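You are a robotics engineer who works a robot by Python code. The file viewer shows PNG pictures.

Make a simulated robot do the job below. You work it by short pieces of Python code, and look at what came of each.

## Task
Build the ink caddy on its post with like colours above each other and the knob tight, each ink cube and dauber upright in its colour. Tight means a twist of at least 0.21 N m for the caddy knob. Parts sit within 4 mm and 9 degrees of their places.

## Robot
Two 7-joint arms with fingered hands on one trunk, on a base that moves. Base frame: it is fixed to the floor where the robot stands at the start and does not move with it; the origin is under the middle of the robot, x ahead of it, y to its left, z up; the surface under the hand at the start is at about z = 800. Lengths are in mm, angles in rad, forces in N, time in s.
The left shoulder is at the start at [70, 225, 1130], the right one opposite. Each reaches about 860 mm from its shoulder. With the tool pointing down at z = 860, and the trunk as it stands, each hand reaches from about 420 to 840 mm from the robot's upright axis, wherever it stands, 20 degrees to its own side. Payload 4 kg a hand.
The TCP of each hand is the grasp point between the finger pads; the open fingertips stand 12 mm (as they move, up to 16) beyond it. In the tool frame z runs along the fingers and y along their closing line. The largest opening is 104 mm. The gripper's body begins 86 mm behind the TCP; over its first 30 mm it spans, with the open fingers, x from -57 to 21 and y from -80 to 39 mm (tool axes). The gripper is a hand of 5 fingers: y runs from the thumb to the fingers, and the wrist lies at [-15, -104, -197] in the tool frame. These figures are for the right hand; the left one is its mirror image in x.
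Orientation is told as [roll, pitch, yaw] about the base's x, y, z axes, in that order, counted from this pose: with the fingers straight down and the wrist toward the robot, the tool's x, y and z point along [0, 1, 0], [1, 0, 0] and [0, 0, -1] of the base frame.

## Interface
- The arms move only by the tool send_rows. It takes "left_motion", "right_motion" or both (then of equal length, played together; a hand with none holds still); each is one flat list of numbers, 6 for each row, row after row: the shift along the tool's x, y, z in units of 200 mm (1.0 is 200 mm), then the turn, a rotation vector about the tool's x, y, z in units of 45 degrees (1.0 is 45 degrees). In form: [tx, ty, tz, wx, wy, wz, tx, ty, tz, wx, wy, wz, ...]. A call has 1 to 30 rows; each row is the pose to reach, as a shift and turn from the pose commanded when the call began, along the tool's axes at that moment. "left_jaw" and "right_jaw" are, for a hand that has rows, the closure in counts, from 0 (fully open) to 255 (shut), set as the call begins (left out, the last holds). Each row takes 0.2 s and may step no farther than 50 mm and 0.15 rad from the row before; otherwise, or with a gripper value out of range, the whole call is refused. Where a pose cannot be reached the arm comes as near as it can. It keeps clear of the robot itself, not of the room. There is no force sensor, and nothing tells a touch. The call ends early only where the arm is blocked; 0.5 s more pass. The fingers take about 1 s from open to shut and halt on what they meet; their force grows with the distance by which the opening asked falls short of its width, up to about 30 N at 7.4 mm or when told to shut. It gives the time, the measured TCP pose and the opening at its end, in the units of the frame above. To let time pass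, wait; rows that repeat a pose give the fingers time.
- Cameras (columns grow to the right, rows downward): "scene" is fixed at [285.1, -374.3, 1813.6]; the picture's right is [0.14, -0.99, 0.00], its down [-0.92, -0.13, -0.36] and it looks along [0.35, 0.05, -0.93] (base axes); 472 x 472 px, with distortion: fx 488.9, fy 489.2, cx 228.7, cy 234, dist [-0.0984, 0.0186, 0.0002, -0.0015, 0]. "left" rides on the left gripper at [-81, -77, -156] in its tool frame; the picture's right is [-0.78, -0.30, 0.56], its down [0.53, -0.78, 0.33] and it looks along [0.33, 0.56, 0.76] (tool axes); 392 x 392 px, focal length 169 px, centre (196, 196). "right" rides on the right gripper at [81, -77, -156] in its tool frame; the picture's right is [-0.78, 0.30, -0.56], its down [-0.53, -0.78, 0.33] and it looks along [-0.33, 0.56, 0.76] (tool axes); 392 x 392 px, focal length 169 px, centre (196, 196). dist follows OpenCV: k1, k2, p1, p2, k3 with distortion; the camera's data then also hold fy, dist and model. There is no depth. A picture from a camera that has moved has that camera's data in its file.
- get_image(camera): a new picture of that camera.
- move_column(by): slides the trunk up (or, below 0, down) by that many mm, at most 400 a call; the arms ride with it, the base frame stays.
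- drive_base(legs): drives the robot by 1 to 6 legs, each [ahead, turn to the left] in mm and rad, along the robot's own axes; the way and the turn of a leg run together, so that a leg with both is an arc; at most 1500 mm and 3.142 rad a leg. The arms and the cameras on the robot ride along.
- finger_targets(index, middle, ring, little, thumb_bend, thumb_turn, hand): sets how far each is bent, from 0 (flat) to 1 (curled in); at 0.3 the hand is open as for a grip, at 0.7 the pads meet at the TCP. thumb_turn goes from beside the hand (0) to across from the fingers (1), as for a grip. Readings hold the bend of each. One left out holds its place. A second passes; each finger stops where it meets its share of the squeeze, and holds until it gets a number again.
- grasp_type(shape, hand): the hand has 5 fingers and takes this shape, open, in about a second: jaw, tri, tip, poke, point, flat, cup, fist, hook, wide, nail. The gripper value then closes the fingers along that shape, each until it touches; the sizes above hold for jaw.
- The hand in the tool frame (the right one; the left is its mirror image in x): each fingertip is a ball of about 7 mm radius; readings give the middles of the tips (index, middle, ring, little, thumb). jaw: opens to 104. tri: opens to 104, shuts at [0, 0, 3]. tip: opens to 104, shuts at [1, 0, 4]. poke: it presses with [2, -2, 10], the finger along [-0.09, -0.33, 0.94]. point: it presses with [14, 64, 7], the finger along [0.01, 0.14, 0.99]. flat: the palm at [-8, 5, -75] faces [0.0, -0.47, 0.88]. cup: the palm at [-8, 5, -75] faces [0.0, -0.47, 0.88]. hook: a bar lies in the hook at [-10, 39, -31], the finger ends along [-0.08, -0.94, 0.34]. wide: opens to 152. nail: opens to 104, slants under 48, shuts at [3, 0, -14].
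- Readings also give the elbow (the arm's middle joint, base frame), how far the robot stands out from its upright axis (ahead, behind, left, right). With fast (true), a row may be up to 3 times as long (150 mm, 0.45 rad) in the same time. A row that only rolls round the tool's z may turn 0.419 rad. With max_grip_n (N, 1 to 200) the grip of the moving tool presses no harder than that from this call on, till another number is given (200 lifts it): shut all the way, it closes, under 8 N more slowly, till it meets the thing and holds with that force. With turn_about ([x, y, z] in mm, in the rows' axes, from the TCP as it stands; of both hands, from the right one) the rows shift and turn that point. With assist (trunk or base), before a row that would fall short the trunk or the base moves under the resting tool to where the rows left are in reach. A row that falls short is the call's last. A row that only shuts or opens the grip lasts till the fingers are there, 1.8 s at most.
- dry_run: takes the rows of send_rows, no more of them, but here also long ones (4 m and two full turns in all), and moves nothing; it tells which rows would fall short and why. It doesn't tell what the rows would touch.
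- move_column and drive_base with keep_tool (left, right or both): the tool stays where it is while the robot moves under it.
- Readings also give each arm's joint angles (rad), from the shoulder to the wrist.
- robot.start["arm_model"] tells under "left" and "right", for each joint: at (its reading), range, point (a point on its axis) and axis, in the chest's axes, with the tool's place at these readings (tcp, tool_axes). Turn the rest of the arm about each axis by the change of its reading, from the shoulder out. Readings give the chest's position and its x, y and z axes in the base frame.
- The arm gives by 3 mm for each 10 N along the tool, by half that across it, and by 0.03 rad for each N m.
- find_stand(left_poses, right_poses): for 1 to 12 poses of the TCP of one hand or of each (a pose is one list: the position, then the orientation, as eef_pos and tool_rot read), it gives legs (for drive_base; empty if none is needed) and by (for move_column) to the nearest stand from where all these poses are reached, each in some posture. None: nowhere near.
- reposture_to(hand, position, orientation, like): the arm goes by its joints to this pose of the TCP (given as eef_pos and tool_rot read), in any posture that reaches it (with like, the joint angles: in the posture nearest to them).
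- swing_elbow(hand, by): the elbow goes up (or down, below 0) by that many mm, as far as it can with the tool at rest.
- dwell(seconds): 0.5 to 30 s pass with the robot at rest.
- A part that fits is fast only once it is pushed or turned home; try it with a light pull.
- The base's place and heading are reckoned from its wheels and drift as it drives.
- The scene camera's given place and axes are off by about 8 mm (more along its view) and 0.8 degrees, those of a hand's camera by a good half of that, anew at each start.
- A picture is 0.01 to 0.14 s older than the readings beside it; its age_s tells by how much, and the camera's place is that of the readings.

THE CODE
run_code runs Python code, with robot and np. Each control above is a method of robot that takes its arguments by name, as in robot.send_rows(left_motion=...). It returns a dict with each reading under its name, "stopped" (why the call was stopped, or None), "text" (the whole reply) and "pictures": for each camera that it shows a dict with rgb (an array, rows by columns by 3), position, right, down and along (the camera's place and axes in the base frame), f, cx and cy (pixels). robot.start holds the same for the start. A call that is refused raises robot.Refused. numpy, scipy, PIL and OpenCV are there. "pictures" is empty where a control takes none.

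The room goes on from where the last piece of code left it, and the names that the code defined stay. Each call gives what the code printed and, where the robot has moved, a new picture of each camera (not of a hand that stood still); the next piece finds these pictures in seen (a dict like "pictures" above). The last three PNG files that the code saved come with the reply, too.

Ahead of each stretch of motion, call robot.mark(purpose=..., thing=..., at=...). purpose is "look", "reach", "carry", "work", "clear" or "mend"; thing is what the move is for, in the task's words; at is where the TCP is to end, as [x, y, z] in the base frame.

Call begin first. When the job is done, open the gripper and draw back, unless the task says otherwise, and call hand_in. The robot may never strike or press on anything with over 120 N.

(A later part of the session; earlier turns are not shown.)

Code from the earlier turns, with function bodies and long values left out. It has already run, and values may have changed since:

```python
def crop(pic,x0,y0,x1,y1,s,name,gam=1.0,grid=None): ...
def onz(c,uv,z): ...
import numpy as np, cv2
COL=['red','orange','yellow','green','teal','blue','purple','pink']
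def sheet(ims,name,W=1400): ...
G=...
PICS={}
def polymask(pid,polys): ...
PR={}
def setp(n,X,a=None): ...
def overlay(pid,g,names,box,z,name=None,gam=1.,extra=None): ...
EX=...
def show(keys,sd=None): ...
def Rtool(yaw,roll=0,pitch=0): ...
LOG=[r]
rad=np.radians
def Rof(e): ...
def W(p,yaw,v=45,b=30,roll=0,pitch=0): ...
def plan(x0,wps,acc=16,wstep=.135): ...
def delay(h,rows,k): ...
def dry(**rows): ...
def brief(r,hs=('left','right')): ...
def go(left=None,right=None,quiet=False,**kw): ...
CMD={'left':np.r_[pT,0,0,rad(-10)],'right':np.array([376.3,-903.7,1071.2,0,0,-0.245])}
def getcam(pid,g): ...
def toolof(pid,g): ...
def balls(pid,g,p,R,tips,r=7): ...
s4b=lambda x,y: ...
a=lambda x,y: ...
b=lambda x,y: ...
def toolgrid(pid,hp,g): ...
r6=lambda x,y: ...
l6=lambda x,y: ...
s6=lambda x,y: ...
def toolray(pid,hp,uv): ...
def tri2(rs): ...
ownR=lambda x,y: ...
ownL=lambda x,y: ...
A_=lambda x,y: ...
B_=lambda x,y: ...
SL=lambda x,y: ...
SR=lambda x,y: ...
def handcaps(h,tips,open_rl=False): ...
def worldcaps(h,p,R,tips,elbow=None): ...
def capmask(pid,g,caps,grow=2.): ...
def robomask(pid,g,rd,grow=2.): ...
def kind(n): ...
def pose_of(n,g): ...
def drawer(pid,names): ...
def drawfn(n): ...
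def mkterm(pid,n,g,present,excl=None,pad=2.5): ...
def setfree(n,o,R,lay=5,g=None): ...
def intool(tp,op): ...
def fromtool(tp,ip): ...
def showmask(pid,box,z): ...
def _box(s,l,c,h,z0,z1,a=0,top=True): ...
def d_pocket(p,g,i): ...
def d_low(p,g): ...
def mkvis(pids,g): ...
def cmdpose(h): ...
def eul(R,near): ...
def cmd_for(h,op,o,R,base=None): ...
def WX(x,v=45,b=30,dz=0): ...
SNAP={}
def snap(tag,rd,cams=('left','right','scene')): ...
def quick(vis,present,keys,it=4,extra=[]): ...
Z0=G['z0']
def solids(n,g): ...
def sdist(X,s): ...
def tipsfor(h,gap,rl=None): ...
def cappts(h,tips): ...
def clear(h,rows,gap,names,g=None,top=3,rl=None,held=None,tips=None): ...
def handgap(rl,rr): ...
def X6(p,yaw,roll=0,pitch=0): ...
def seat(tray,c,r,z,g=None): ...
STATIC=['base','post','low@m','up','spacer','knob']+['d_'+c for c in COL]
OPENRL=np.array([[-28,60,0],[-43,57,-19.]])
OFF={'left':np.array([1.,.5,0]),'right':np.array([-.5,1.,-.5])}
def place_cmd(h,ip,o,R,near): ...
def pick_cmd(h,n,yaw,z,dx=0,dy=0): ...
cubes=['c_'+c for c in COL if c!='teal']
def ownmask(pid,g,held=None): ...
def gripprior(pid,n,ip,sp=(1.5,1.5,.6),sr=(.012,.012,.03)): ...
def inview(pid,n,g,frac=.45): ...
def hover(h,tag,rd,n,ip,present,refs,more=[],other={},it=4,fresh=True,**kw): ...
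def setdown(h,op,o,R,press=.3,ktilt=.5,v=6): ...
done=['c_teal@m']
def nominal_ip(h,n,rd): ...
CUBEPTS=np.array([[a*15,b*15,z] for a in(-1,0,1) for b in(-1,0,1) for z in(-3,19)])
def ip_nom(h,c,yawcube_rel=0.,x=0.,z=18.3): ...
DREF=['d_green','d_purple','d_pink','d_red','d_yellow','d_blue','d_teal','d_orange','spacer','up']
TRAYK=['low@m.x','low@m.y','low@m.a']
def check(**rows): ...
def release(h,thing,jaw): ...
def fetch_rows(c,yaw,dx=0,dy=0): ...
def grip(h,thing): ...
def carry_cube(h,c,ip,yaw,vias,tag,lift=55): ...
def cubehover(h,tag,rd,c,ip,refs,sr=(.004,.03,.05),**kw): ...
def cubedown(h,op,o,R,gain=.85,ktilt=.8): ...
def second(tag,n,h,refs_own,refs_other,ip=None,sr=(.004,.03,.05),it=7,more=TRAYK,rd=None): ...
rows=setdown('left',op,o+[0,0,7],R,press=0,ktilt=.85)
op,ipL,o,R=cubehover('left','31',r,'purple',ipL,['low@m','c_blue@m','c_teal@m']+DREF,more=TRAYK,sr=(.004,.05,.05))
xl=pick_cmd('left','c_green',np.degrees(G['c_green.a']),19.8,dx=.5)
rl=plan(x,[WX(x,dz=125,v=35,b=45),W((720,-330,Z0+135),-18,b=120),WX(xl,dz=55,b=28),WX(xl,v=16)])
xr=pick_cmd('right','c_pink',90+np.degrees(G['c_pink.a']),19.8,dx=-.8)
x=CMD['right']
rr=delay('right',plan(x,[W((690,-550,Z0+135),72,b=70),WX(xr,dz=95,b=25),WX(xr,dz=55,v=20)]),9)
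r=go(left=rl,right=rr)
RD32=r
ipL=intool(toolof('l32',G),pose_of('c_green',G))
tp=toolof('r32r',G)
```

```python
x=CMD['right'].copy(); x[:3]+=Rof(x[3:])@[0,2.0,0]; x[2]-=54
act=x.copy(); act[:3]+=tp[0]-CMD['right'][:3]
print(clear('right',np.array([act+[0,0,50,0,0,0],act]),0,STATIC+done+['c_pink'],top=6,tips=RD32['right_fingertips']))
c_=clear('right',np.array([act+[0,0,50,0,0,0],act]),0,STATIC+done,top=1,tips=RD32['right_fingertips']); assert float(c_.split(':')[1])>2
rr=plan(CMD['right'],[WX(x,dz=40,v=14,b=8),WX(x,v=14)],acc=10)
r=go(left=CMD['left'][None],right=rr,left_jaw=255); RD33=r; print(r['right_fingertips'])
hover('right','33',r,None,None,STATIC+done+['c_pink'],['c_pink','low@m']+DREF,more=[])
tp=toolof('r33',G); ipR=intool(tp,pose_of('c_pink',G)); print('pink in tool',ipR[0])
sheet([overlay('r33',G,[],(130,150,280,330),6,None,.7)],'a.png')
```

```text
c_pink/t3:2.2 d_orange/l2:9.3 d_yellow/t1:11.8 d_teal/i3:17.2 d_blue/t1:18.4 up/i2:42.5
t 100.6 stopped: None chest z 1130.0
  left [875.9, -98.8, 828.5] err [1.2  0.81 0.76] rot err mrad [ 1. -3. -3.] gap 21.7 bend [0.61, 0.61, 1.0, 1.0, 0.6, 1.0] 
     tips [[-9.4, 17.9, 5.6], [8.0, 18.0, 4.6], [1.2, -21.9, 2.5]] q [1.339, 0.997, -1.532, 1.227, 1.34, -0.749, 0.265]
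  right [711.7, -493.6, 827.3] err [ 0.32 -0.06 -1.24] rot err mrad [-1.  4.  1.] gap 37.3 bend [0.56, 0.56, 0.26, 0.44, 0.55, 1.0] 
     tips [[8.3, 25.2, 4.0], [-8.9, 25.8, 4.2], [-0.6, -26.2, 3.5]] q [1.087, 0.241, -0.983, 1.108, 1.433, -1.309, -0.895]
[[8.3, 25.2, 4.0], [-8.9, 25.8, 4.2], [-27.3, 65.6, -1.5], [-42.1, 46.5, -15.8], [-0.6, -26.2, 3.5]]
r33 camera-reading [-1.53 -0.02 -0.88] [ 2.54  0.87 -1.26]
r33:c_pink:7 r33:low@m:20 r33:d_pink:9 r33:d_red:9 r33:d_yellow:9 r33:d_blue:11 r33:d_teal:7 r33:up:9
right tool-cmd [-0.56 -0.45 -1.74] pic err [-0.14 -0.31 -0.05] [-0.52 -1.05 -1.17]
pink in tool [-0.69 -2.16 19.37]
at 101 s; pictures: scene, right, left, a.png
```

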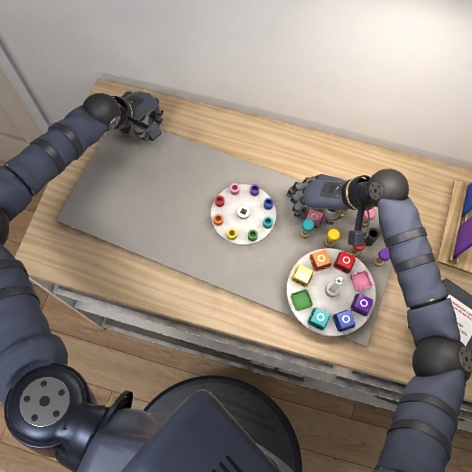

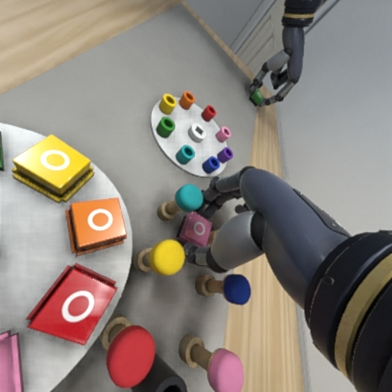

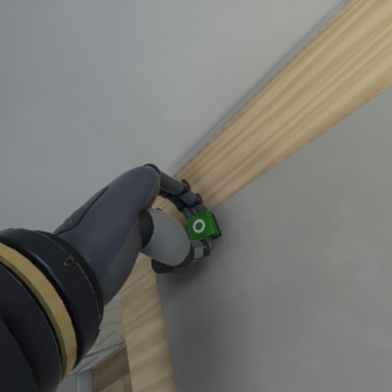

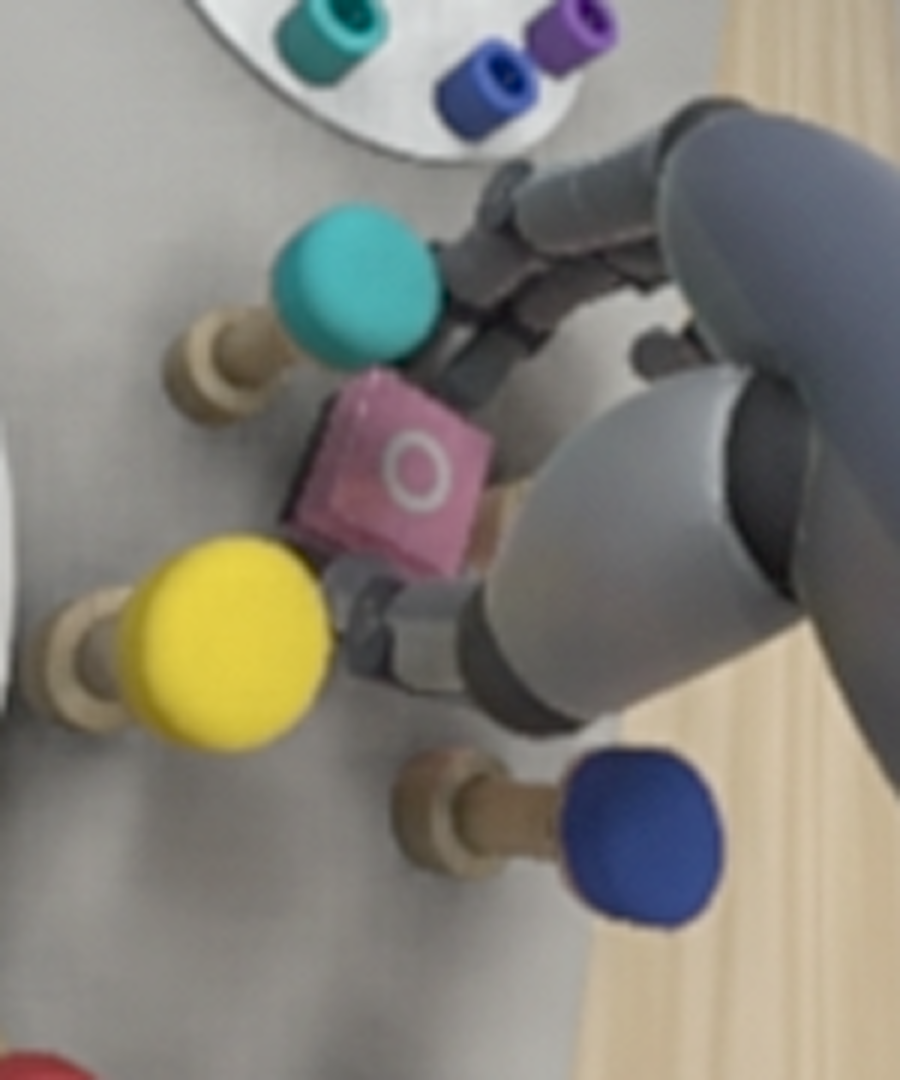

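```python
r=robot.finger_targets(index=0.72,middle=0.72,thumb_bend=0.72,hand='right'); LOG.append(r); brief(r); print(r['right_fingertips'])
ipR=(np.array([ipR[0][0],-.8,19.2]),ipR[1]); OFF['right']=np.array([0,0,-.8])
xr=place_cmd('right',ipR,*seat('low@m','pink',66.1,5.6+9),117); x=CMD['right']
rr=plan(x,[WX(x,dz=85,v=20,b=22),W((610,-610,Z0+112),110,b=40),WX(xr,dz=32,b=15),WX(xr,v=15)])
tips=np.array(r['right_fingertips']); print(len(rr),clear('right',rr,25,STATIC+done,held=CUBEPTS,top=6,tips=tips),dry(right=rr)[:200])
x=CMD['left']; rl=plan(x,[WX(x,dz=60,v=22,b=30),W((680,-260,Z0+110),-45)]); print(handgap(rl,rr))
```

```text
t 101.7 stopped: None chest z 1130.1
  left [875.6, -98.8, 828.6] err [0.9  0.81 0.86] rot err mrad [ 1. -1. -3.] gap 21.7 bend [0.61, 0.61, 1.0, 1.0, 0.6, 1.0] 
     tips [[-8.4, 17.8, 5.7], [8.0, 18.0, 4.6], [1.2, -21.9, 2.5]] q [1.339, 0.997, -1.532, 1.227, 1.34, -0.749, 0.265]
  right [711.0, -494.0, 829.4] err [-0.38 -0.46  0.86] rot err mrad [-2.  3.  1.] gap 26.5 bend [0.54, 0.56, 0.25, 0.34, 0.66, 1.0] 
     tips [[7.6, 24.5, 5.8], [-12.9, 22.8, 6.7], [1.1, -15.9, 4.3]] q [1.087, 0.241, -0.981, 1.11, 1.435, -1.311, -0.894]
[[7.6, 24.5, 5.8], [-12.9, 22.8, 6.7], [-28.0, 66.9, -1.6], [-43.3, 55.1, -18.3], [1.1, -15.9, 4.3]]
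13 low@m/held:5.8 post/m1:7.3 c_red@m/m3:7.4 d_orange/held:10.2 c_purple@m/held:10.5 d_teal/held:10.8 every row is in reach
right fingertips at the last pose, as now bent (base frame): [[562.0, -586.0, 854.0], [582.0, -578.0, 854.0], [575.0, -532.0, 862.0], [594.0, -536.0, 878.0], [587.0, -619.0, 856.
(246, 7, 'i1', 'm1')
at 102 s; pictures: scene, right
```

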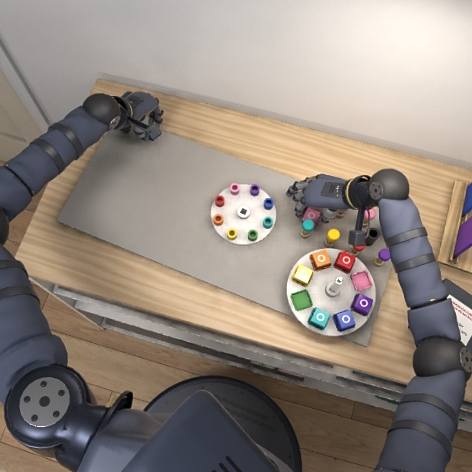

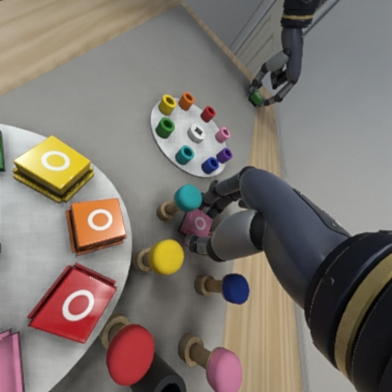

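```python
RD34=r
ip0=(np.array([-.7,4.3,20.2]),ipR[1])
op,ipR=hover('right','34',r,'c_pink',ip0,STATIC+done,['low@m']+DREF,sr=(.01,.02,.1),sp=(3,3,1),it=7)
print(op[0],np.degrees(G['c_pink@34.a']))
sheet([overlay('r34',G,[],(165,175,245,270),8,None,.6),overlay('r34',G,['c_pink@34'],(165,175,245,270),8,None,.6,balls('r34',G,*toolof('r34',G),r['right_fingertips']))],'a.png')
```

```text
r34 camera-reading [-0.47 -0.49  0.13] [ 1.3   0.65 -0.05]
r34:low@m:21 r34:d_pink:9 r34:d_red:8 r34:d_yellow:8 r34:d_blue:10 r34:d_teal:6 r34:up:9 r34:c_pink@34:6
right tool-cmd [-0.72 -0.94  0.28] pic err [-0.13 -0.18 -0.66] [-0.8  -0.01 -1.7 ]
  held in tool [-0.54  5.04 20.95] turned in grip (deg) [0.92 0.62 3.53] tilt [-0.7   0.83]
[ 712.56 -489.85  807.85] -19.292433375897012
at 102 s; pictures: a.png
```

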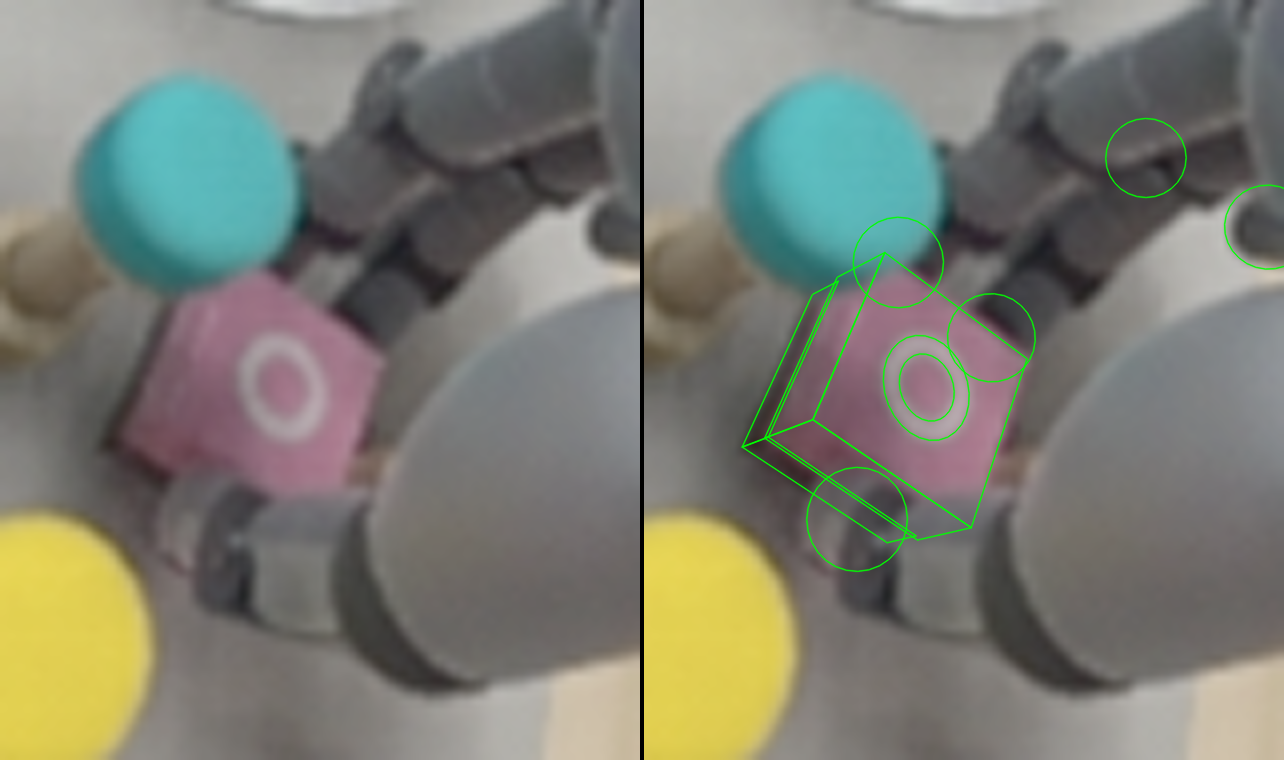

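```python
xr=place_cmd('right',ipR,*seat('low@m','pink',66.1,5.6+9),117); x=CMD['right']
rr=plan(x,[WX(x,dz=85,v=20,b=22),W((612,-614,Z0+114),112,b=40),WX(xr,dz=32,b=15),WX(xr,v=15)])
HP=CUBEPTS+[0,5,2]
print(len(rr),clear('right',rr,25,STATIC+done,held=HP,top=6,tips=tips)); check(left=rl,right=rr)
robot.mark(purpose='carry',thing='pink ink cube (left hand lifts the green cube)',at=list(map(float,xr[:3])))
r=go(left=rl,right=rr); RD35=r; print(r['right_fingertips'])
op,ipR,o,R=cubehover('right','35',r,'pink',ipR,['low@m']+DREF,more=TRAYK,sr=(.006,.01,.05))
tp=toolof('r35',G); xa=np.r_[tp[0]+o-op[0],eul(tp[1],0)]; print(clear('right',xa,37,STATIC+done,top=5,tips=r['right_fingertips']))
sheet([overlay('r35',G,[],(130,140,270,290),5,None,.6),overlay('r35',G,['low@m','c_pink@35'],(130,140,270,290),5,None,.6)],'a.png',1500)
```

```text
13 low@m/held:5.3 post/r2:7.3 c_red@m/m3:8.3 d_orange/held:9.8 c_purple@m/i3:10.1 d_teal/held:10.8
t 104.8 stopped: None chest z 1129.6
  left [680.5, -260.2, 918.3] err [ 0.5  -0.2   0.86] rot err mrad [0. 4. 1.] gap 0.0 bend [0.71, 0.71, 0.98, 0.99, 0.7, 1.0] 
     tips [[-7.9, 2.5, 4.2], [9.3, 1.9, 3.8], [-0.1, -3.3, 2.1]] q [1.473, 1.133, -1.492, 2.051, 1.262, -0.99, 0.454]
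  right [583.6, -610.3, 859.9] err [ 0.01 -0.82 -2.08] rot err mrad [-5. -2. -4.] gap 26.5 bend [0.55, 0.56, 0.25, 0.34, 0.66, 1.0] 
     tips [[7.6, 24.5, 5.8], [-13.0, 23.7, 5.8], [0.0, -16.2, 3.5]] q [1.101, 0.557, -1.004, 1.353, 1.785, -1.787, -1.566]
[[7.6, 24.5, 5.8], [-13.0, 23.7, 5.8], [-28.0, 66.9, -1.6], [-43.3, 55.1, -18.3], [0.0, -16.2, 3.5]]
r35 camera-reading [-0.52 -1.58 -0.13] [-2.72  3.04 -0.23]
r35:low@m:16 r35:d_green:25 r35:d_purple:10 r35:d_pink:39 r35:d_blue:29 r35:spacer:8 r35:c_pink@35:9
right tool-cmd [ 0.86 -2.55 -2.83] pic err [ 1.   -1.04 -0.79] [1.4  2.77 2.93]
low@m.x 552.69±0.06, low@m.y -545.82±0.07, low@m.a -18.58±0.05
  held in tool [-0.55  5.32 20.67] turned in grip (deg) [-0.62 -0.16 -0.7 ] tilt [0.87 0.26]
cube-seat [ 0.2  -1.69  7.48] radial,tang [ 1.6  -0.57] yaw 1.0256969627291141
low@m/i3:4.3 c_red@m/m3:7.5 post/r2:8.0 c_purple@m/i2:8.1 base/i3:16.3
at 105 s; pictures: scene, right, left, a.png
```

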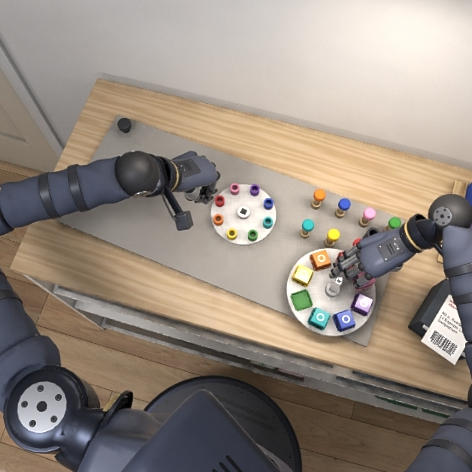

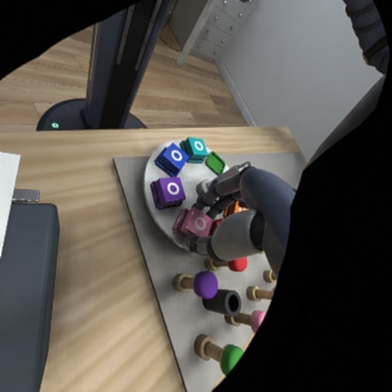

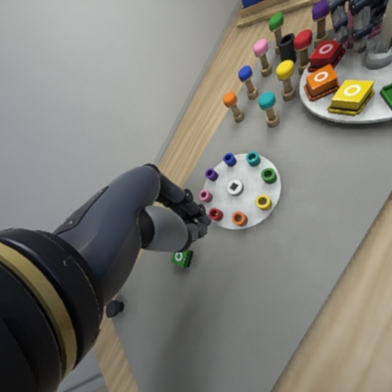

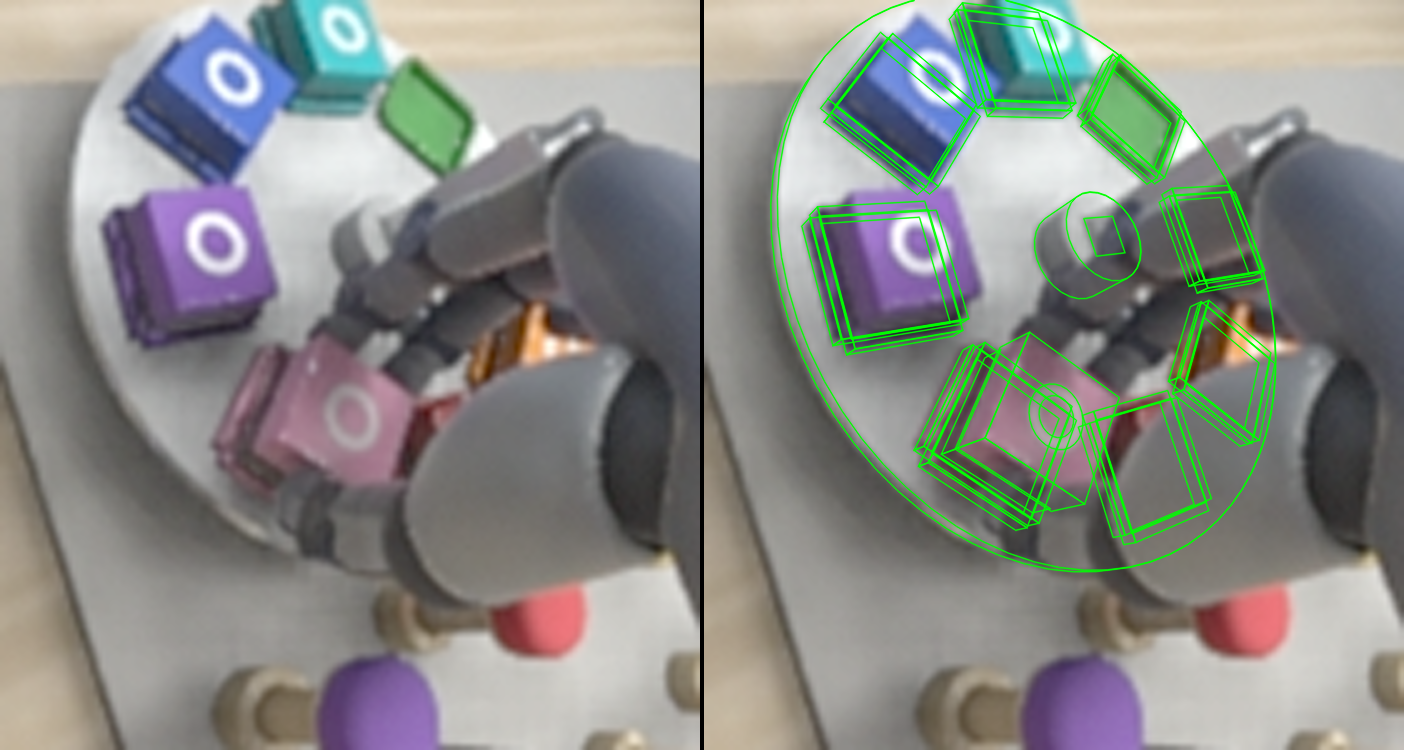

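```python
snap('35l',RD35,['left','scene'])
c=getcam('l35l',G).dict(); print(onz(c,(179.5,257.5),Z0+21))
crop(PICS['l35l']['pic'],160,238,205,280,18,'a.png',.7)
```

```text
l35l camera-reading [-1.05  1.43  0.4 ] [-1.11  0.81 -1.07]
[[ 759.31 -194.83  828.44]]
at 105 s; pictures: a.png
```

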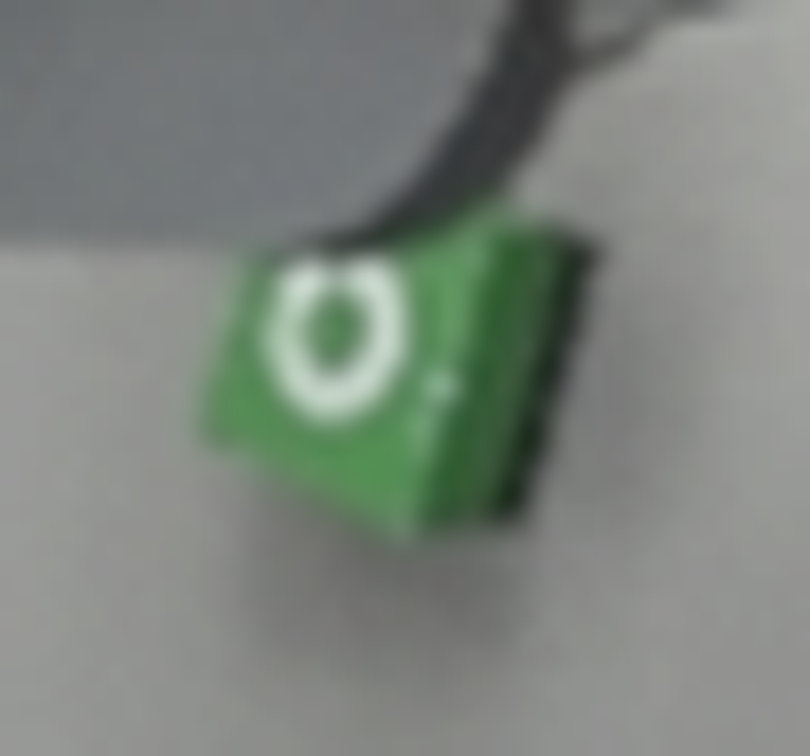

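```python
cp=lambda x,y:np.array([160+x/18,238+y/18])
X=onz(c,[cp(335,330),cp(200,437),cp(410,540),cp(497,205)],Z0+21); print(X)
d=X[3]-X[2]; a=(np.arctan2(d[1],d[0])+np.pi/4)%(np.pi/2)-np.pi/4; setp('c_green',X[0],a); print(np.degrees(a))
EX['l35l']=ownmask('l35l',G)&~polymask('l35l',[[cp(100,270),cp(380,270),cp(520,220),cp(700,220),cp(700,700),cp(100,700)]])
quick({'l35l':['c_green','up','d_orange','d_teal','d_blue']},STATIC+done+['c_green'],['c_green.x','c_green.y','c_green.a']+SNAP['35l']['ks'],it=6); show(['c_green.x','c_green.y','c_green.a'])
overlay('l35l',G,['c_green'],(160,238,205,280),12,'a.png',.7)
rr=cubedown('right',op,o+[0,0,.4],R,gain=.85,ktilt=.3)
OFF['left']=np.array([0,.8,0]); ya=np.degrees(G['c_green.a']); ya=min((ya-90,ya,ya+90),key=lambda v:abs(v+45)); print(ya)
xl=pick_cmd('left','c_green',ya,17.8,dx=.5); x=CMD['left']
rl=plan(x,[WX(xl,dz=62,b=30),WX(xl,v=16)]); print(len(rl),clear('left',rl,46,STATIC+done+['c_green']),dry(left=rl,right=rr)[:100])
```

```text
[[ 762.08 -195.83  828.44]
 [ 773.75 -180.09  828.44]
 [ 744.99 -182.3   828.44]
 [ 748.42 -213.77  828.44]]
6.2248622554755695
l35l:c_green:8 l35l:up:11 l35l:d_orange:9 l35l:d_teal:8 l35l:d_blue:9
c_green.x 761.70, c_green.y -196.15, c_green.a 4.14
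  correction [-0.25  1.52 -7.06] [ 0.06  0.26 -1.03]
-85.86133666593956
11 c_green/t3:6.1 up/i2:42.1 knob/wrist:147.1 every row is in reach
left fingertips at the last pose, as now bent (base frame): [[754.0, -201.0, 8
at 105 s; pictures: scene, a.png
```

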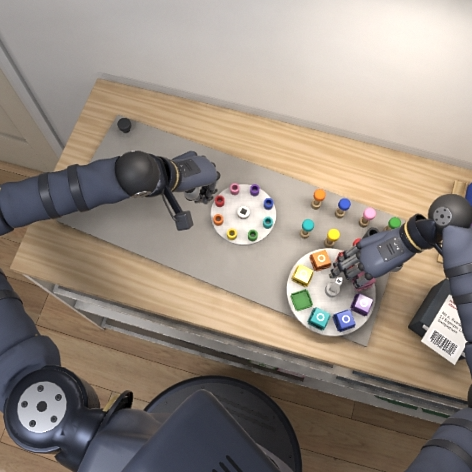

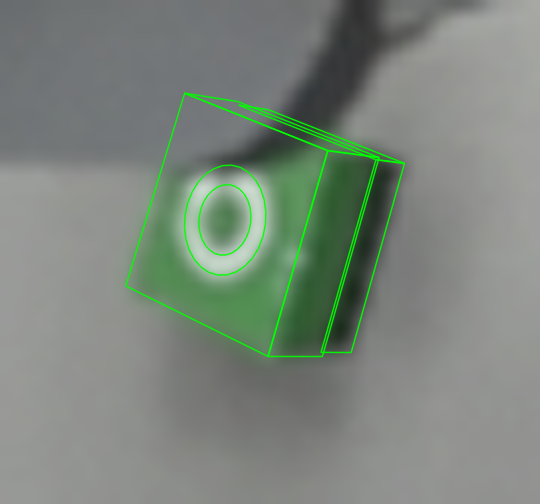

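```python
robot.mark(purpose='mend',thing='green ink cube that slipped out (right hand seats the pink cube)',at=list(map(float,xl[:3])))
r=go(left=rl,right=rr,left_jaw=146); RD36=r
op,ipR,o,R=cubehover('right','36',r,'pink',ipR,['low@m','d_purple','spacer'],more=TRAYK,sr=(.006,.04,.05))
hover('left','36l',r,None,None,STATIC+done+['c_green'],['c_green','up','d_orange','d_teal','d_blue'],more=[])
ipL=intool(toolof('l36l',G),pose_of('c_green',G)); print('green in tool',ipL[0])
sheet([overlay('r36',G,[],(150,170,240,270),7,None,.6),overlay('l36l',G,['c_green'],(160,170,250,270),7,None,.6)],'a.png',1500)
```

```text
t 107.4 stopped: None chest z 1131.5
  left [762.0, -197.1, 825.7] err [0.24 0.64 0.46] rot err mrad [ 1.  3. -2.] gap 42.8 bend [0.53, 0.53, 0.95, 0.96, 0.54, 1.0] 
     tips [[-7.5, 28.8, 3.7], [8.3, 28.7, 4.2], [0.0, -29.6, 3.0]] q [1.264, 0.962, -1.428, 1.307, 2.004, -1.065, -1.107]
  right [582.7, -609.3, 854.0] err [-0.64 -1.34 -0.91] rot err mrad [-1.  2.  5.] gap 26.6 bend [0.54, 0.56, 0.25, 0.34, 0.67, 1.0] 
     tips [[7.6, 24.5, 5.8], [-13.7, 24.0, 6.3], [-0.4, -14.9, 4.7]] q [1.086, 0.555, -1.011, 1.36, 1.768, -1.768, -1.562]
r36 camera-reading [-0.46 -0.48 -0.6 ] [-1.16  0.67 -1.99]
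r36:low@m:16 r36:d_purple:14 r36:spacer:7 r36:c_pink@36:7
right tool-cmd [-0.19 -2.32 -1.89] pic err [ 0.71 -0.8  -0.72] [0.98 0.71 1.82]
low@m.x 552.84±0.06, low@m.y -546.05±0.07, low@m.a -18.83±0.05
  held in tool [-0.46  5.93 20.63] turned in grip (deg) [-0.29  0.52 -0.37] tilt [0.29 0.65]
cube-seat [-1.23  0.72  1.33] radial,tang [-1.19 -0.79] yaw 1.0216147910728068
l36l camera-reading [ 1.23  1.38 -0.06] [-1.74  0.4   0.86]
l36l:c_green:9 l36l:up:11 l36l:d_orange:9 l36l:d_teal:11 l36l:d_blue:14
left tool-cmd [ 1.91  0.8  -0.36] pic err [ 1.05 -0.58 -0.77] [-2.26 -0.88 -0.56]
green in tool [-1.93 -0.93 17.44]
at 107 s; pictures: scene, right, left, a.png
```

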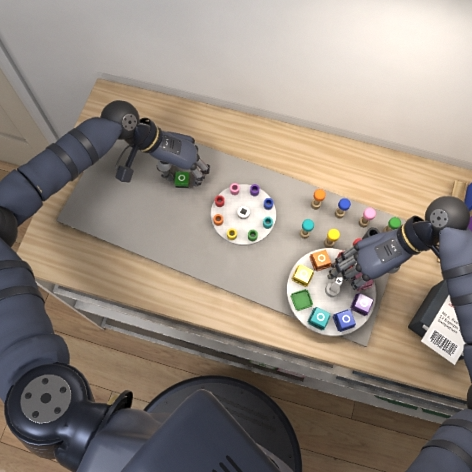

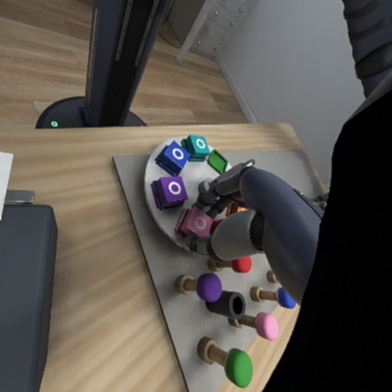

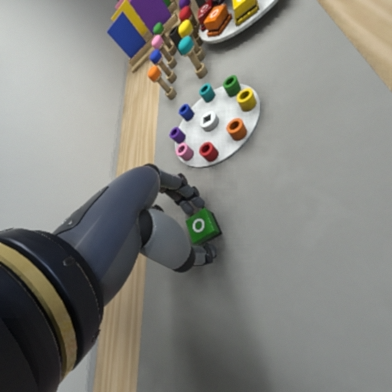

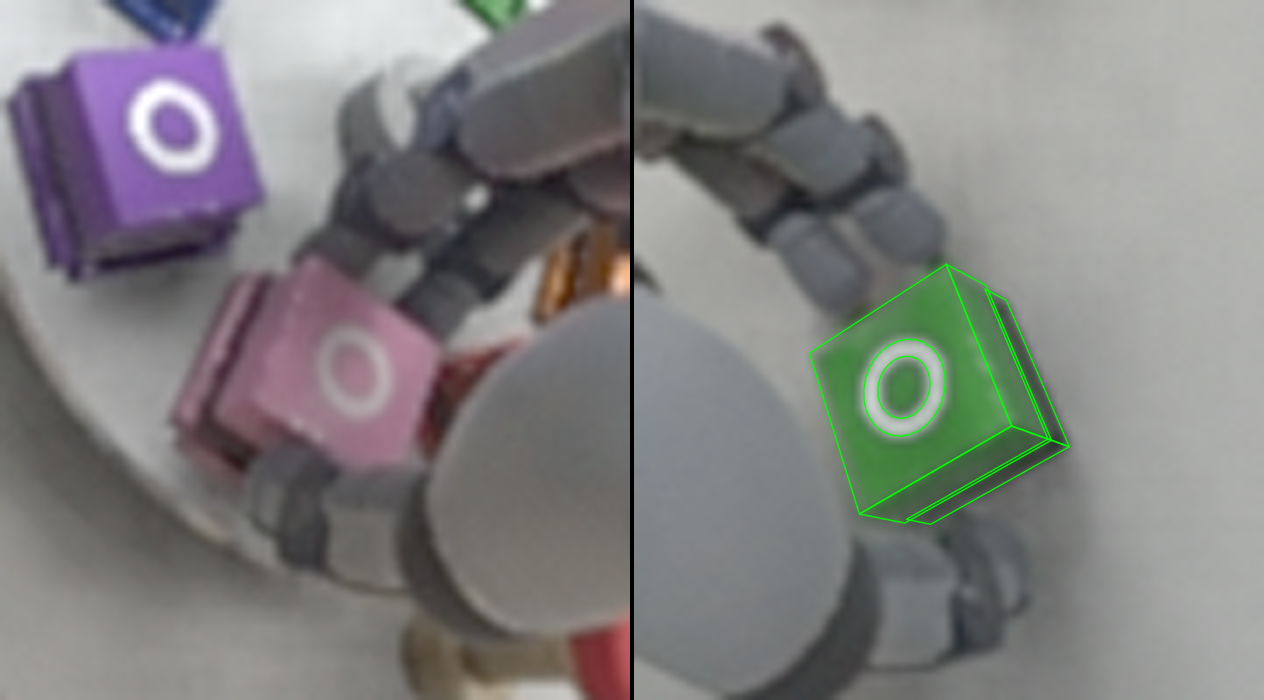

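```python
G['low@m.x'],G['low@m.y'],G['low@m.a']=552.2,-545.6,rad(-18.5)
setfree('c_pink@m',*seat('low@m','pink',66.1,5.4),lay=2); done.append('c_pink@m')
robot.mark(purpose='clear',thing='pink ink cube',at=list(map(float,CMD['right'][:3]+[0,0,60])))
r=robot.finger_targets(index=0.49,middle=0.5,thumb_bend=0.57,hand='right'); LOG.append(r); print(r['right_bend'],r['right_fingertips'],r['right_finger_gap'])
tp=toolof('r36',G); xa=np.r_[tp[0],eul(tp[1],0)]; print(clear('right',np.array([xa,xa+[2,-4,60,0,0,0]]),37,STATIC+done,top=5,tips=r['right_fingertips']))
```

```text
[0.49, 0.5, 0.25, 0.26, 0.5, 1.0] [[6.4, 34.0, 3.7], [-11.8, 32.1, 4.1], [-28.0, 66.9, -1.6], [-43.8, 60.0, -20.8], [-3.5, -26.1, 2.4]] 46.1
c_pink@m/m3:5.6 post/m1:5.8 low@m/r3:6.6 c_red@m/m3:11.4 c_purple@m/i3:11.8
at 109 s; pictures: scene, right
```

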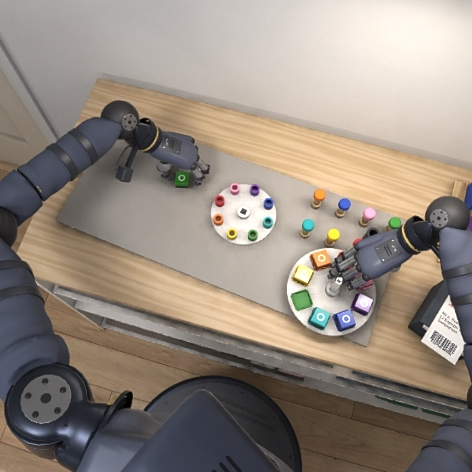

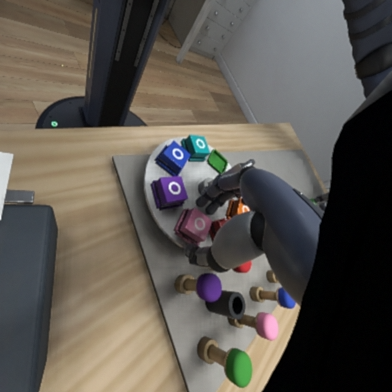

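```python
x=CMD['right']; rr=plan(x,[WX(x+[2,-4,0,0,0,0],dz=45,v=22,b=15),W((605,-628,Z0+112),108)])
print(len(rr),clear('right',rr,37,STATIC+done,top=3,tips=r['right_fingertips'])); check(right=rr)
r=go(left=CMD['left'][None],right=rr,left_jaw=255); RD37=r
T=np.array(r['left_fingertips']); assert r['left_finger_gap']>20
ipL=(np.array([ipL[0][0],.3,17.3]),ipL[1]); OFF['left']=np.array([1.,1.5,-.2])
rl=carry_cube('left','green',ipL,-63,[W((545,-410,Z0+100),-68,b=70)],'38')
OFF['right']=np.array([-.3,-1.3,-1.3]); xs=X6(np.array([G['spacer.x'],G['spacer.y'],Z0+39])-Rtool(rad(79))@[-.3,.5,0]-OFF['right'],79)
rr=plan(CMD['right'],[WX(xs,dz=75,v=20,b=20),WX(xs,dz=45,v=15)])
print(clear('right',rr,40,STATIC+done,top=3),clear('right',xs+np.r_[OFF['right'],0,0,0],40,STATIC+done,top=5),handgap(rl,rr),handgap(rl[-1],xs)); check(left=rl,right=rr)
robot.mark(purpose='carry',thing='green ink cube (right hand to the spacer)',at=list(map(float,rl[-1][:3])))
r=go(left=rl,right=rr,right_jaw=160); RD38=r; print(r['right_fingertips'])
assert r['left_finger_gap']>20
op,ipL,o,R=cubehover('left','38',r,'green',ipL,['low@m']+DREF,more=TRAYK,sr=(.004,.01,.05))
sheet([overlay('l38',G,[],(160,165,275,305),5,None,.6),overlay('l38',G,['low@m','c_green@38'],(160,165,275,305),5,None,.6)],'a.png')
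```

```text
6 post/m1:5.7 c_pink@m/m3:8.0 c_red@m/m3:11.6
t 110.4 stopped: None chest z 1131.5
  left [761.9, -197.0, 825.9] err [0.14 0.74 0.66] rot err mrad [ 1.  3. -2.] gap 22.9 bend [0.61, 0.6, 0.99, 1.0, 0.61, 1.0] 
     tips [[-8.4, 18.7, 4.2], [8.8, 19.9, 4.4], [0.2, -21.1, 2.8]] q [1.264, 0.963, -1.428, 1.309, 2.002, -1.065, -1.105]
  right [605.2, -627.8, 918.1] err [ 0.2   0.2  -1.34] rot err mrad [ 1. -1. -3.] gap 45.4 bend [0.49, 0.5, 0.25, 0.26, 0.5, 1.0] 
     tips [[6.4, 34.0, 3.7], [-11.8, 32.1, 4.1], [-3.5, -26.1, 2.4]] q [1.182, 0.571, -0.941, 1.323, 1.803, -1.789, -1.37]
14 low@m/held:3.4 post/m1:7.2 c_yellow@m/m3:9.6 c_teal@m/i3:11.9 base/held:15.3 (59, 11, 'm1', 'm1')
d_pink/m3:21.3 d_red/i3:22.3 d_green/t3:24.7 spacer/t3:7.2 d_pink/r1:8.0 d_red/i2:10.1 d_green/t2:12.7 d_purple/t2:19.0 (117, 11, 'm1', 'i1') (117, 0, 'm1', 'i1')
t 113.8 stopped: None chest z 1129.8
  left [524.1, -488.3, 857.5] err [ 0.82 -1.47 -0.3 ] rot err mrad [-3.  1. -6.] gap 23.3 bend [0.61, 0.61, 1.0, 1.0, 0.61, 1.0] 
     tips [[-8.4, 18.7, 4.2], [8.8, 18.5, 3.3], [-0.4, -20.7, 3.6]] q [1.372, 0.471, -1.623, 2.114, 0.85, -1.101, 0.909]
  right [681.8, -620.4, 892.8] err [ 0.29 -0.66  0.06] rot err mrad [-1.  2.  3.] gap 37.4 bend [0.55, 0.55, 0.95, 0.96, 0.56, 1.0] 
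     tips [[9.1, 25.8, 4.1], [-9.0, 27.2, 4.0], [0.1, -26.8, 2.3]] q [1.18, 0.497, -0.948, 1.171, 1.649, -1.501, -1.073]
[[9.1, 25.8, 4.1], [-9.0, 27.2, 4.0], [-25.1, -6.4, -54.7], [-36.5, -8.5, -62.4], [0.1, -26.8, 2.3]]
l38 camera-reading [-0.95  0.34  0.62] [-0.53  0.57  1.79]
l38:low@m:17 l38:d_green:10 l38:d_purple:10 l38:up:29 l38:c_green@38:8
left tool-cmd [-0.13 -0.83  1.  ] pic err [-0.48  0.5   0.98] [-1.73  1.6   2.56]
low@m.x 552.45±0.06, low@m.y -545.85±0.07, low@m.a -18.90±0.06
  held in tool [-2.36  0.56 17.55] turned in grip (deg) [-0.14 -0.14  1.14] tilt [-0.32  0.38]
cube-seat [-2.16 -2.74 10.16] radial,tang [-1.51  3.15] yaw -0.8951018826896018
at 114 s; pictures: scene, right, left, a.png
```

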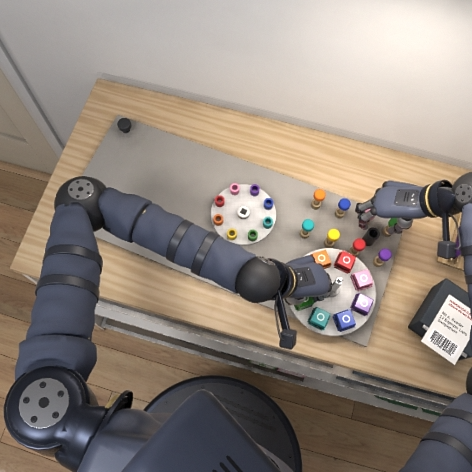

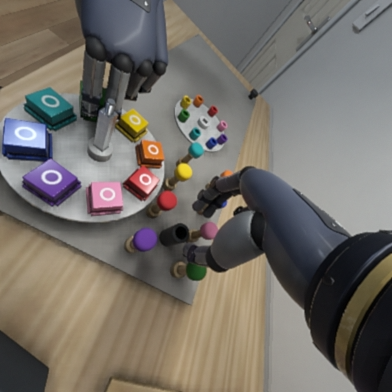

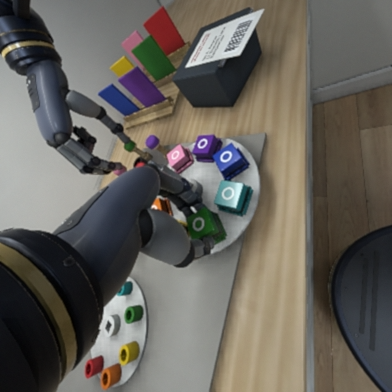

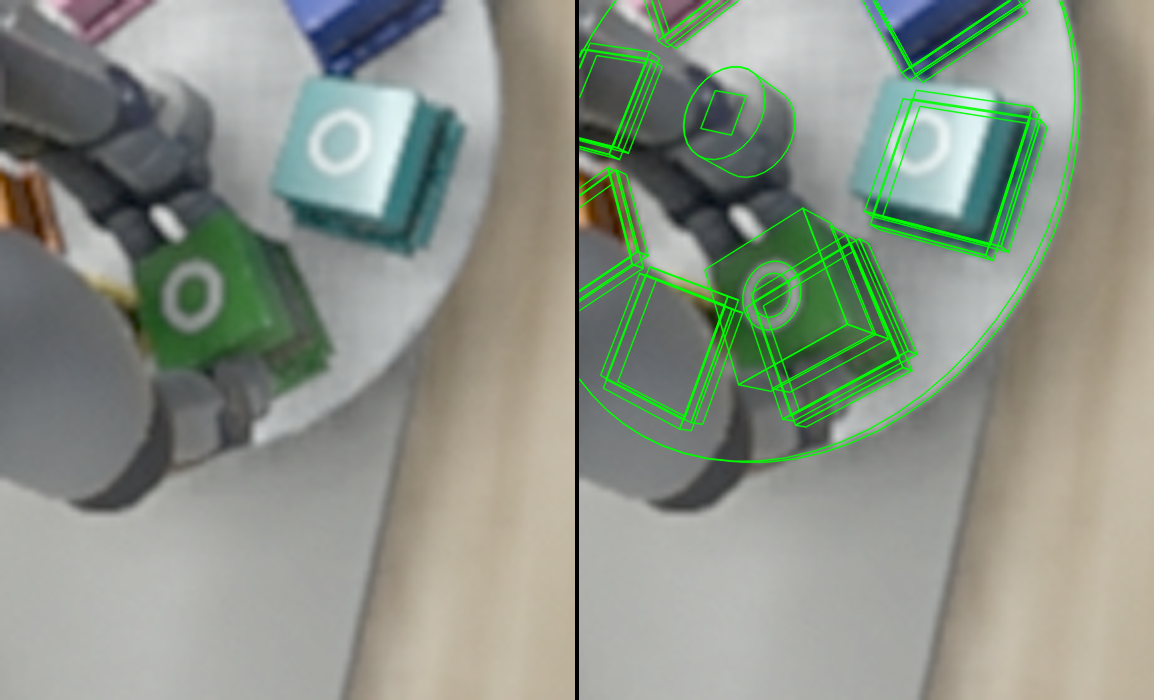

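```python
opG,oG,RG=op,o,R
print(CMD)
CK=[n+'.'+k for n in done for k in ('x','y','a')]
for n in done:
    for k,s_ in (('x',1.),('y',1.),('a',.03)): PR[n+'.'+k]=(G[n+'.'+k],s_)
keepT={k:G[k] for k in TRAYK}
hover('right','38r',RD38,None,None,STATIC+done,['low@m']+DREF+done,more=TRAYK+CK+['spacer.x','spacer.y'],it=5)
for c in COL:
    if 'c_%s@m'%c in done:
        o_,R_=seat('low@m',c,66.1,5.4); print(c,((pose_of('c_%s@m'%c,G)[0]-o_)@R_),end=' | ')
tp=toolof('r38r',G); print('\nspacer in tool',intool(tp,pose_of('spacer',G))[0])
sheet([overlay('r38r',G,['low@m','spacer']+done,(0,70,230,290),6,None,.8)],'a.png')
```

```text
{'left': array([ 523.28, -486.83,  857.8 ,    0.  ,   -0.  ,   -1.11]), 'right': array([ 681.51, -619.74,  892.74,    0.  ,    0.  ,    1.38])}
r38r camera-reading [-1.98  0.53 -0.95] [ 0.26 -0.09  0.06]
r38r:low@m:15 r38r:d_green:10 r38r:d_purple:5 r38r:d_pink:8 r38r:d_red:6 r38r:d_yellow:10 r38r:d_teal:9 r38r:spacer:6 r38r:up:8 r38r:c_teal@m:6 r38r:c_blue@m:13 r38r:c_yellow@m:9 r38r:c_orange@m:8 r38r:c_red@m:9 r38r:c_purple@m:8 r38r:c_pink@m:8
right tool-cmd [ 0.04 -1.37 -0.37] pic err [ 0.75 -0.96  0.04] [-1.17  1.95 -1.1 ]
low@m.x 552.30±0.03, low@m.y -545.91±0.04, low@m.a -19.19±0.02, c_teal@m.x 489.75±0.04, c_teal@m.y -524.06±0.06, c_teal@m.a 161.81±0.19, c_blue@m.x 492.96±0.05, c_blue@m.y -574.86±0.06, c_blue@m.a -154.67±0.14, c_yellow@m.x 573.58±0.06, c_yellow@m.y -482.85±0.08, c_yellow@m.a 70.43±0.34, c_orange@m.x 611.58±0.05, c_orange@m.y -516.49±0.06, c_orange@m.a 26.44±0.32, c_red@m.x 615.05±0.04, c_red@m.y -567.74±0.05, c_red@m.a -19.32±0.20, c_purple@m.x 530.21±0.04, c_purple@m.y -608.38±0.05, c_purple@m.a -108.43±0.15, c_pink@m.x 581.49±0.05, c_pink@m.y -605.36±0.05, c_pink@m.a -63.82±0.17, spacer.x 681.50±0.11, spacer.y -620.97±0.09
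red [ 0.33 -0.    0.  ] | orange [0.07 0.67 0.  ] | yellow [ 0.45  0.63 -0.3 ] | teal [ 0.16 -0.08 -0.59] | blue [-0.07  0.22 -0.3 ] | purple [ 0.16 -0.34  0.  ] | pink [0.12 0.38 0.  ] | 
spacer in tool [ 0.02  0.42 84.93]
at 114 s; pictures: a.png
```

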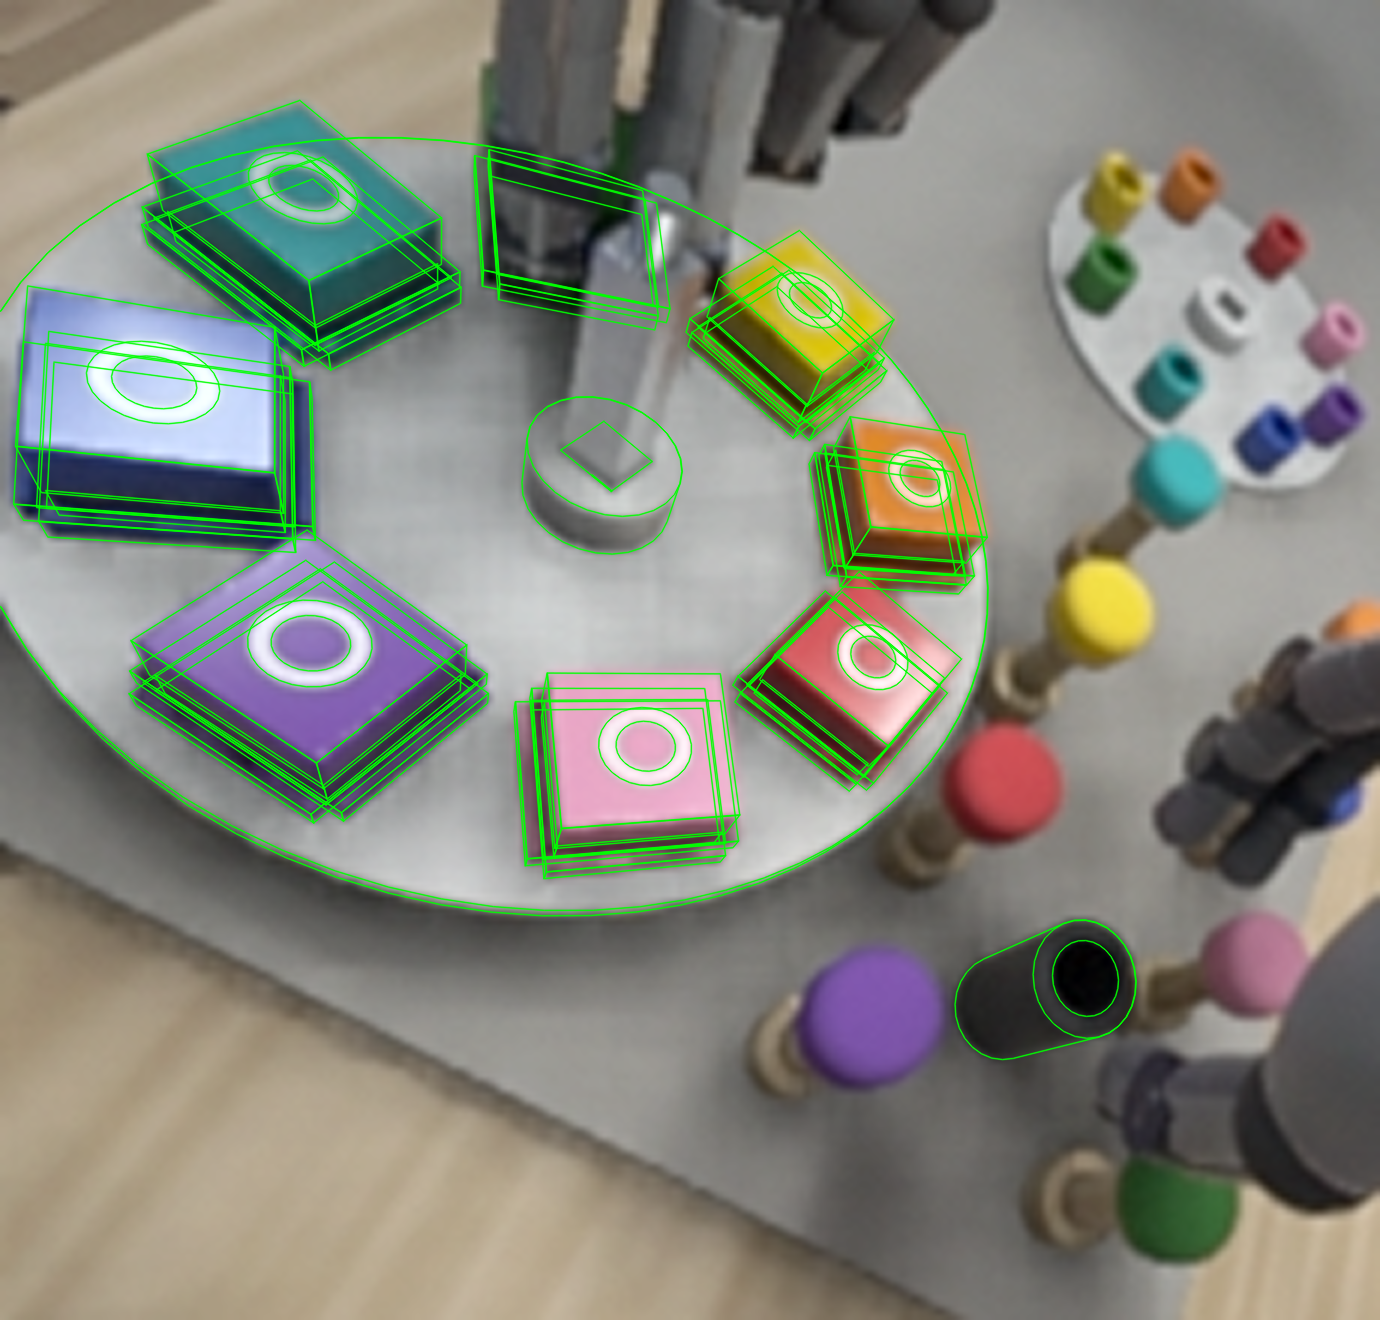

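```python
rows=setdown('left',opG,oG+[0,0,7],RG,press=0,ktilt=.5); x=rows[-1].copy(); x[:2]-=.12*(oG-opG[0])[:2]
rl=np.array([CMD['left']+(x-CMD['left'])*.6,x])
xs=CMD['right'].copy(); xs[2]-=46
rr=plan(CMD['right'],[WX(xs,v=16)],acc=10)
robot.mark(purpose='carry',thing='green ink cube into its pocket (right hand reaches for the spacer)',at=list(map(float,x[:3]-[0,0,7])))
r=go(left=rl,right=rr); RD39=r
op,ipL,o,R=cubehover('left','39',r,'green',ipL,['low@m','c_teal@m','c_blue@m','c_purple@m','d_purple'],more=[],sr=(.004,.01,.05))
hover('right','39r',r,None,None,STATIC+done,['low@m']+DREF,more=[])
tp=toolof('r39r',G); ipR=intool(tp,pose_of('spacer',G)); print('spacer in tool',ipR[0])
```

```text
correction [ 2.07  2.73 -3.14] [0.24 0.06 0.9 ]
t 115.1 stopped: None chest z 1129.8
  left [525.9, -484.5, 854.3] err [ 0.81 -0.07 -0.36] rot err mrad [-4. -2. -3.] gap 23.0 bend [0.61, 0.61, 1.0, 1.0, 0.61, 1.0] 
     tips [[-8.8, 18.0, 4.5], [8.8, 18.5, 3.3], [0.7, -21.1, 2.5]] q [1.361, 0.48, -1.628, 2.121, 0.829, -1.107, 0.922]
  right [681.3, -620.3, 843.7] err [-0.21 -0.56 -3.04] rot err mrad [-1.  2.  3.] gap 37.4 bend [0.55, 0.55, 0.95, 0.96, 0.56, 1.0] 
     tips [[9.1, 25.8, 4.1], [-9.0, 27.2, 4.0], [0.1, -26.8, 2.3]] q [1.107, 0.487, -0.955, 1.141, 1.62, -1.442, -1.136]
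l39 camera-reading [-1.07  1.36  0.09] [-1.14 -0.11 -3.03]
l39:low@m:14 l39:c_teal@m:11 l39:c_blue@m:10 l39:c_purple@m:10 l39:d_purple:10 l39:c_green@39:6
left tool-cmd [-0.66  0.99 -0.08] pic err [-0.95  0.25  0.24] [-8.16 -2.66 -0.29]
  held in tool [-2.47  0.43 17.42] turned in grip (deg) [ 0.05 -0.52  0.9 ] tilt [-0.9   0.35]
cube-seat [-1.01  1.31  6.06] radial,tang [1.62 0.34] yaw -0.7153477102453394
r39r camera-reading [-0.25 -1.96  0.57] [-1.11  0.9   0.34]
r39r:low@m:15 r39r:d_purple:6 r39r:d_red:5 r39r:d_yellow:11 r39r:d_teal:8 r39r:spacer:7 r39r:up:8
right tool-cmd [-0.86 -1.89 -2.  ] pic err [-0.57 -0.38  0.71] [ 0.18  0.37 -1.2 ]
spacer in tool [-0.71  0.9  37.3 ]
at 115 s; pictures: scene, right, left
```

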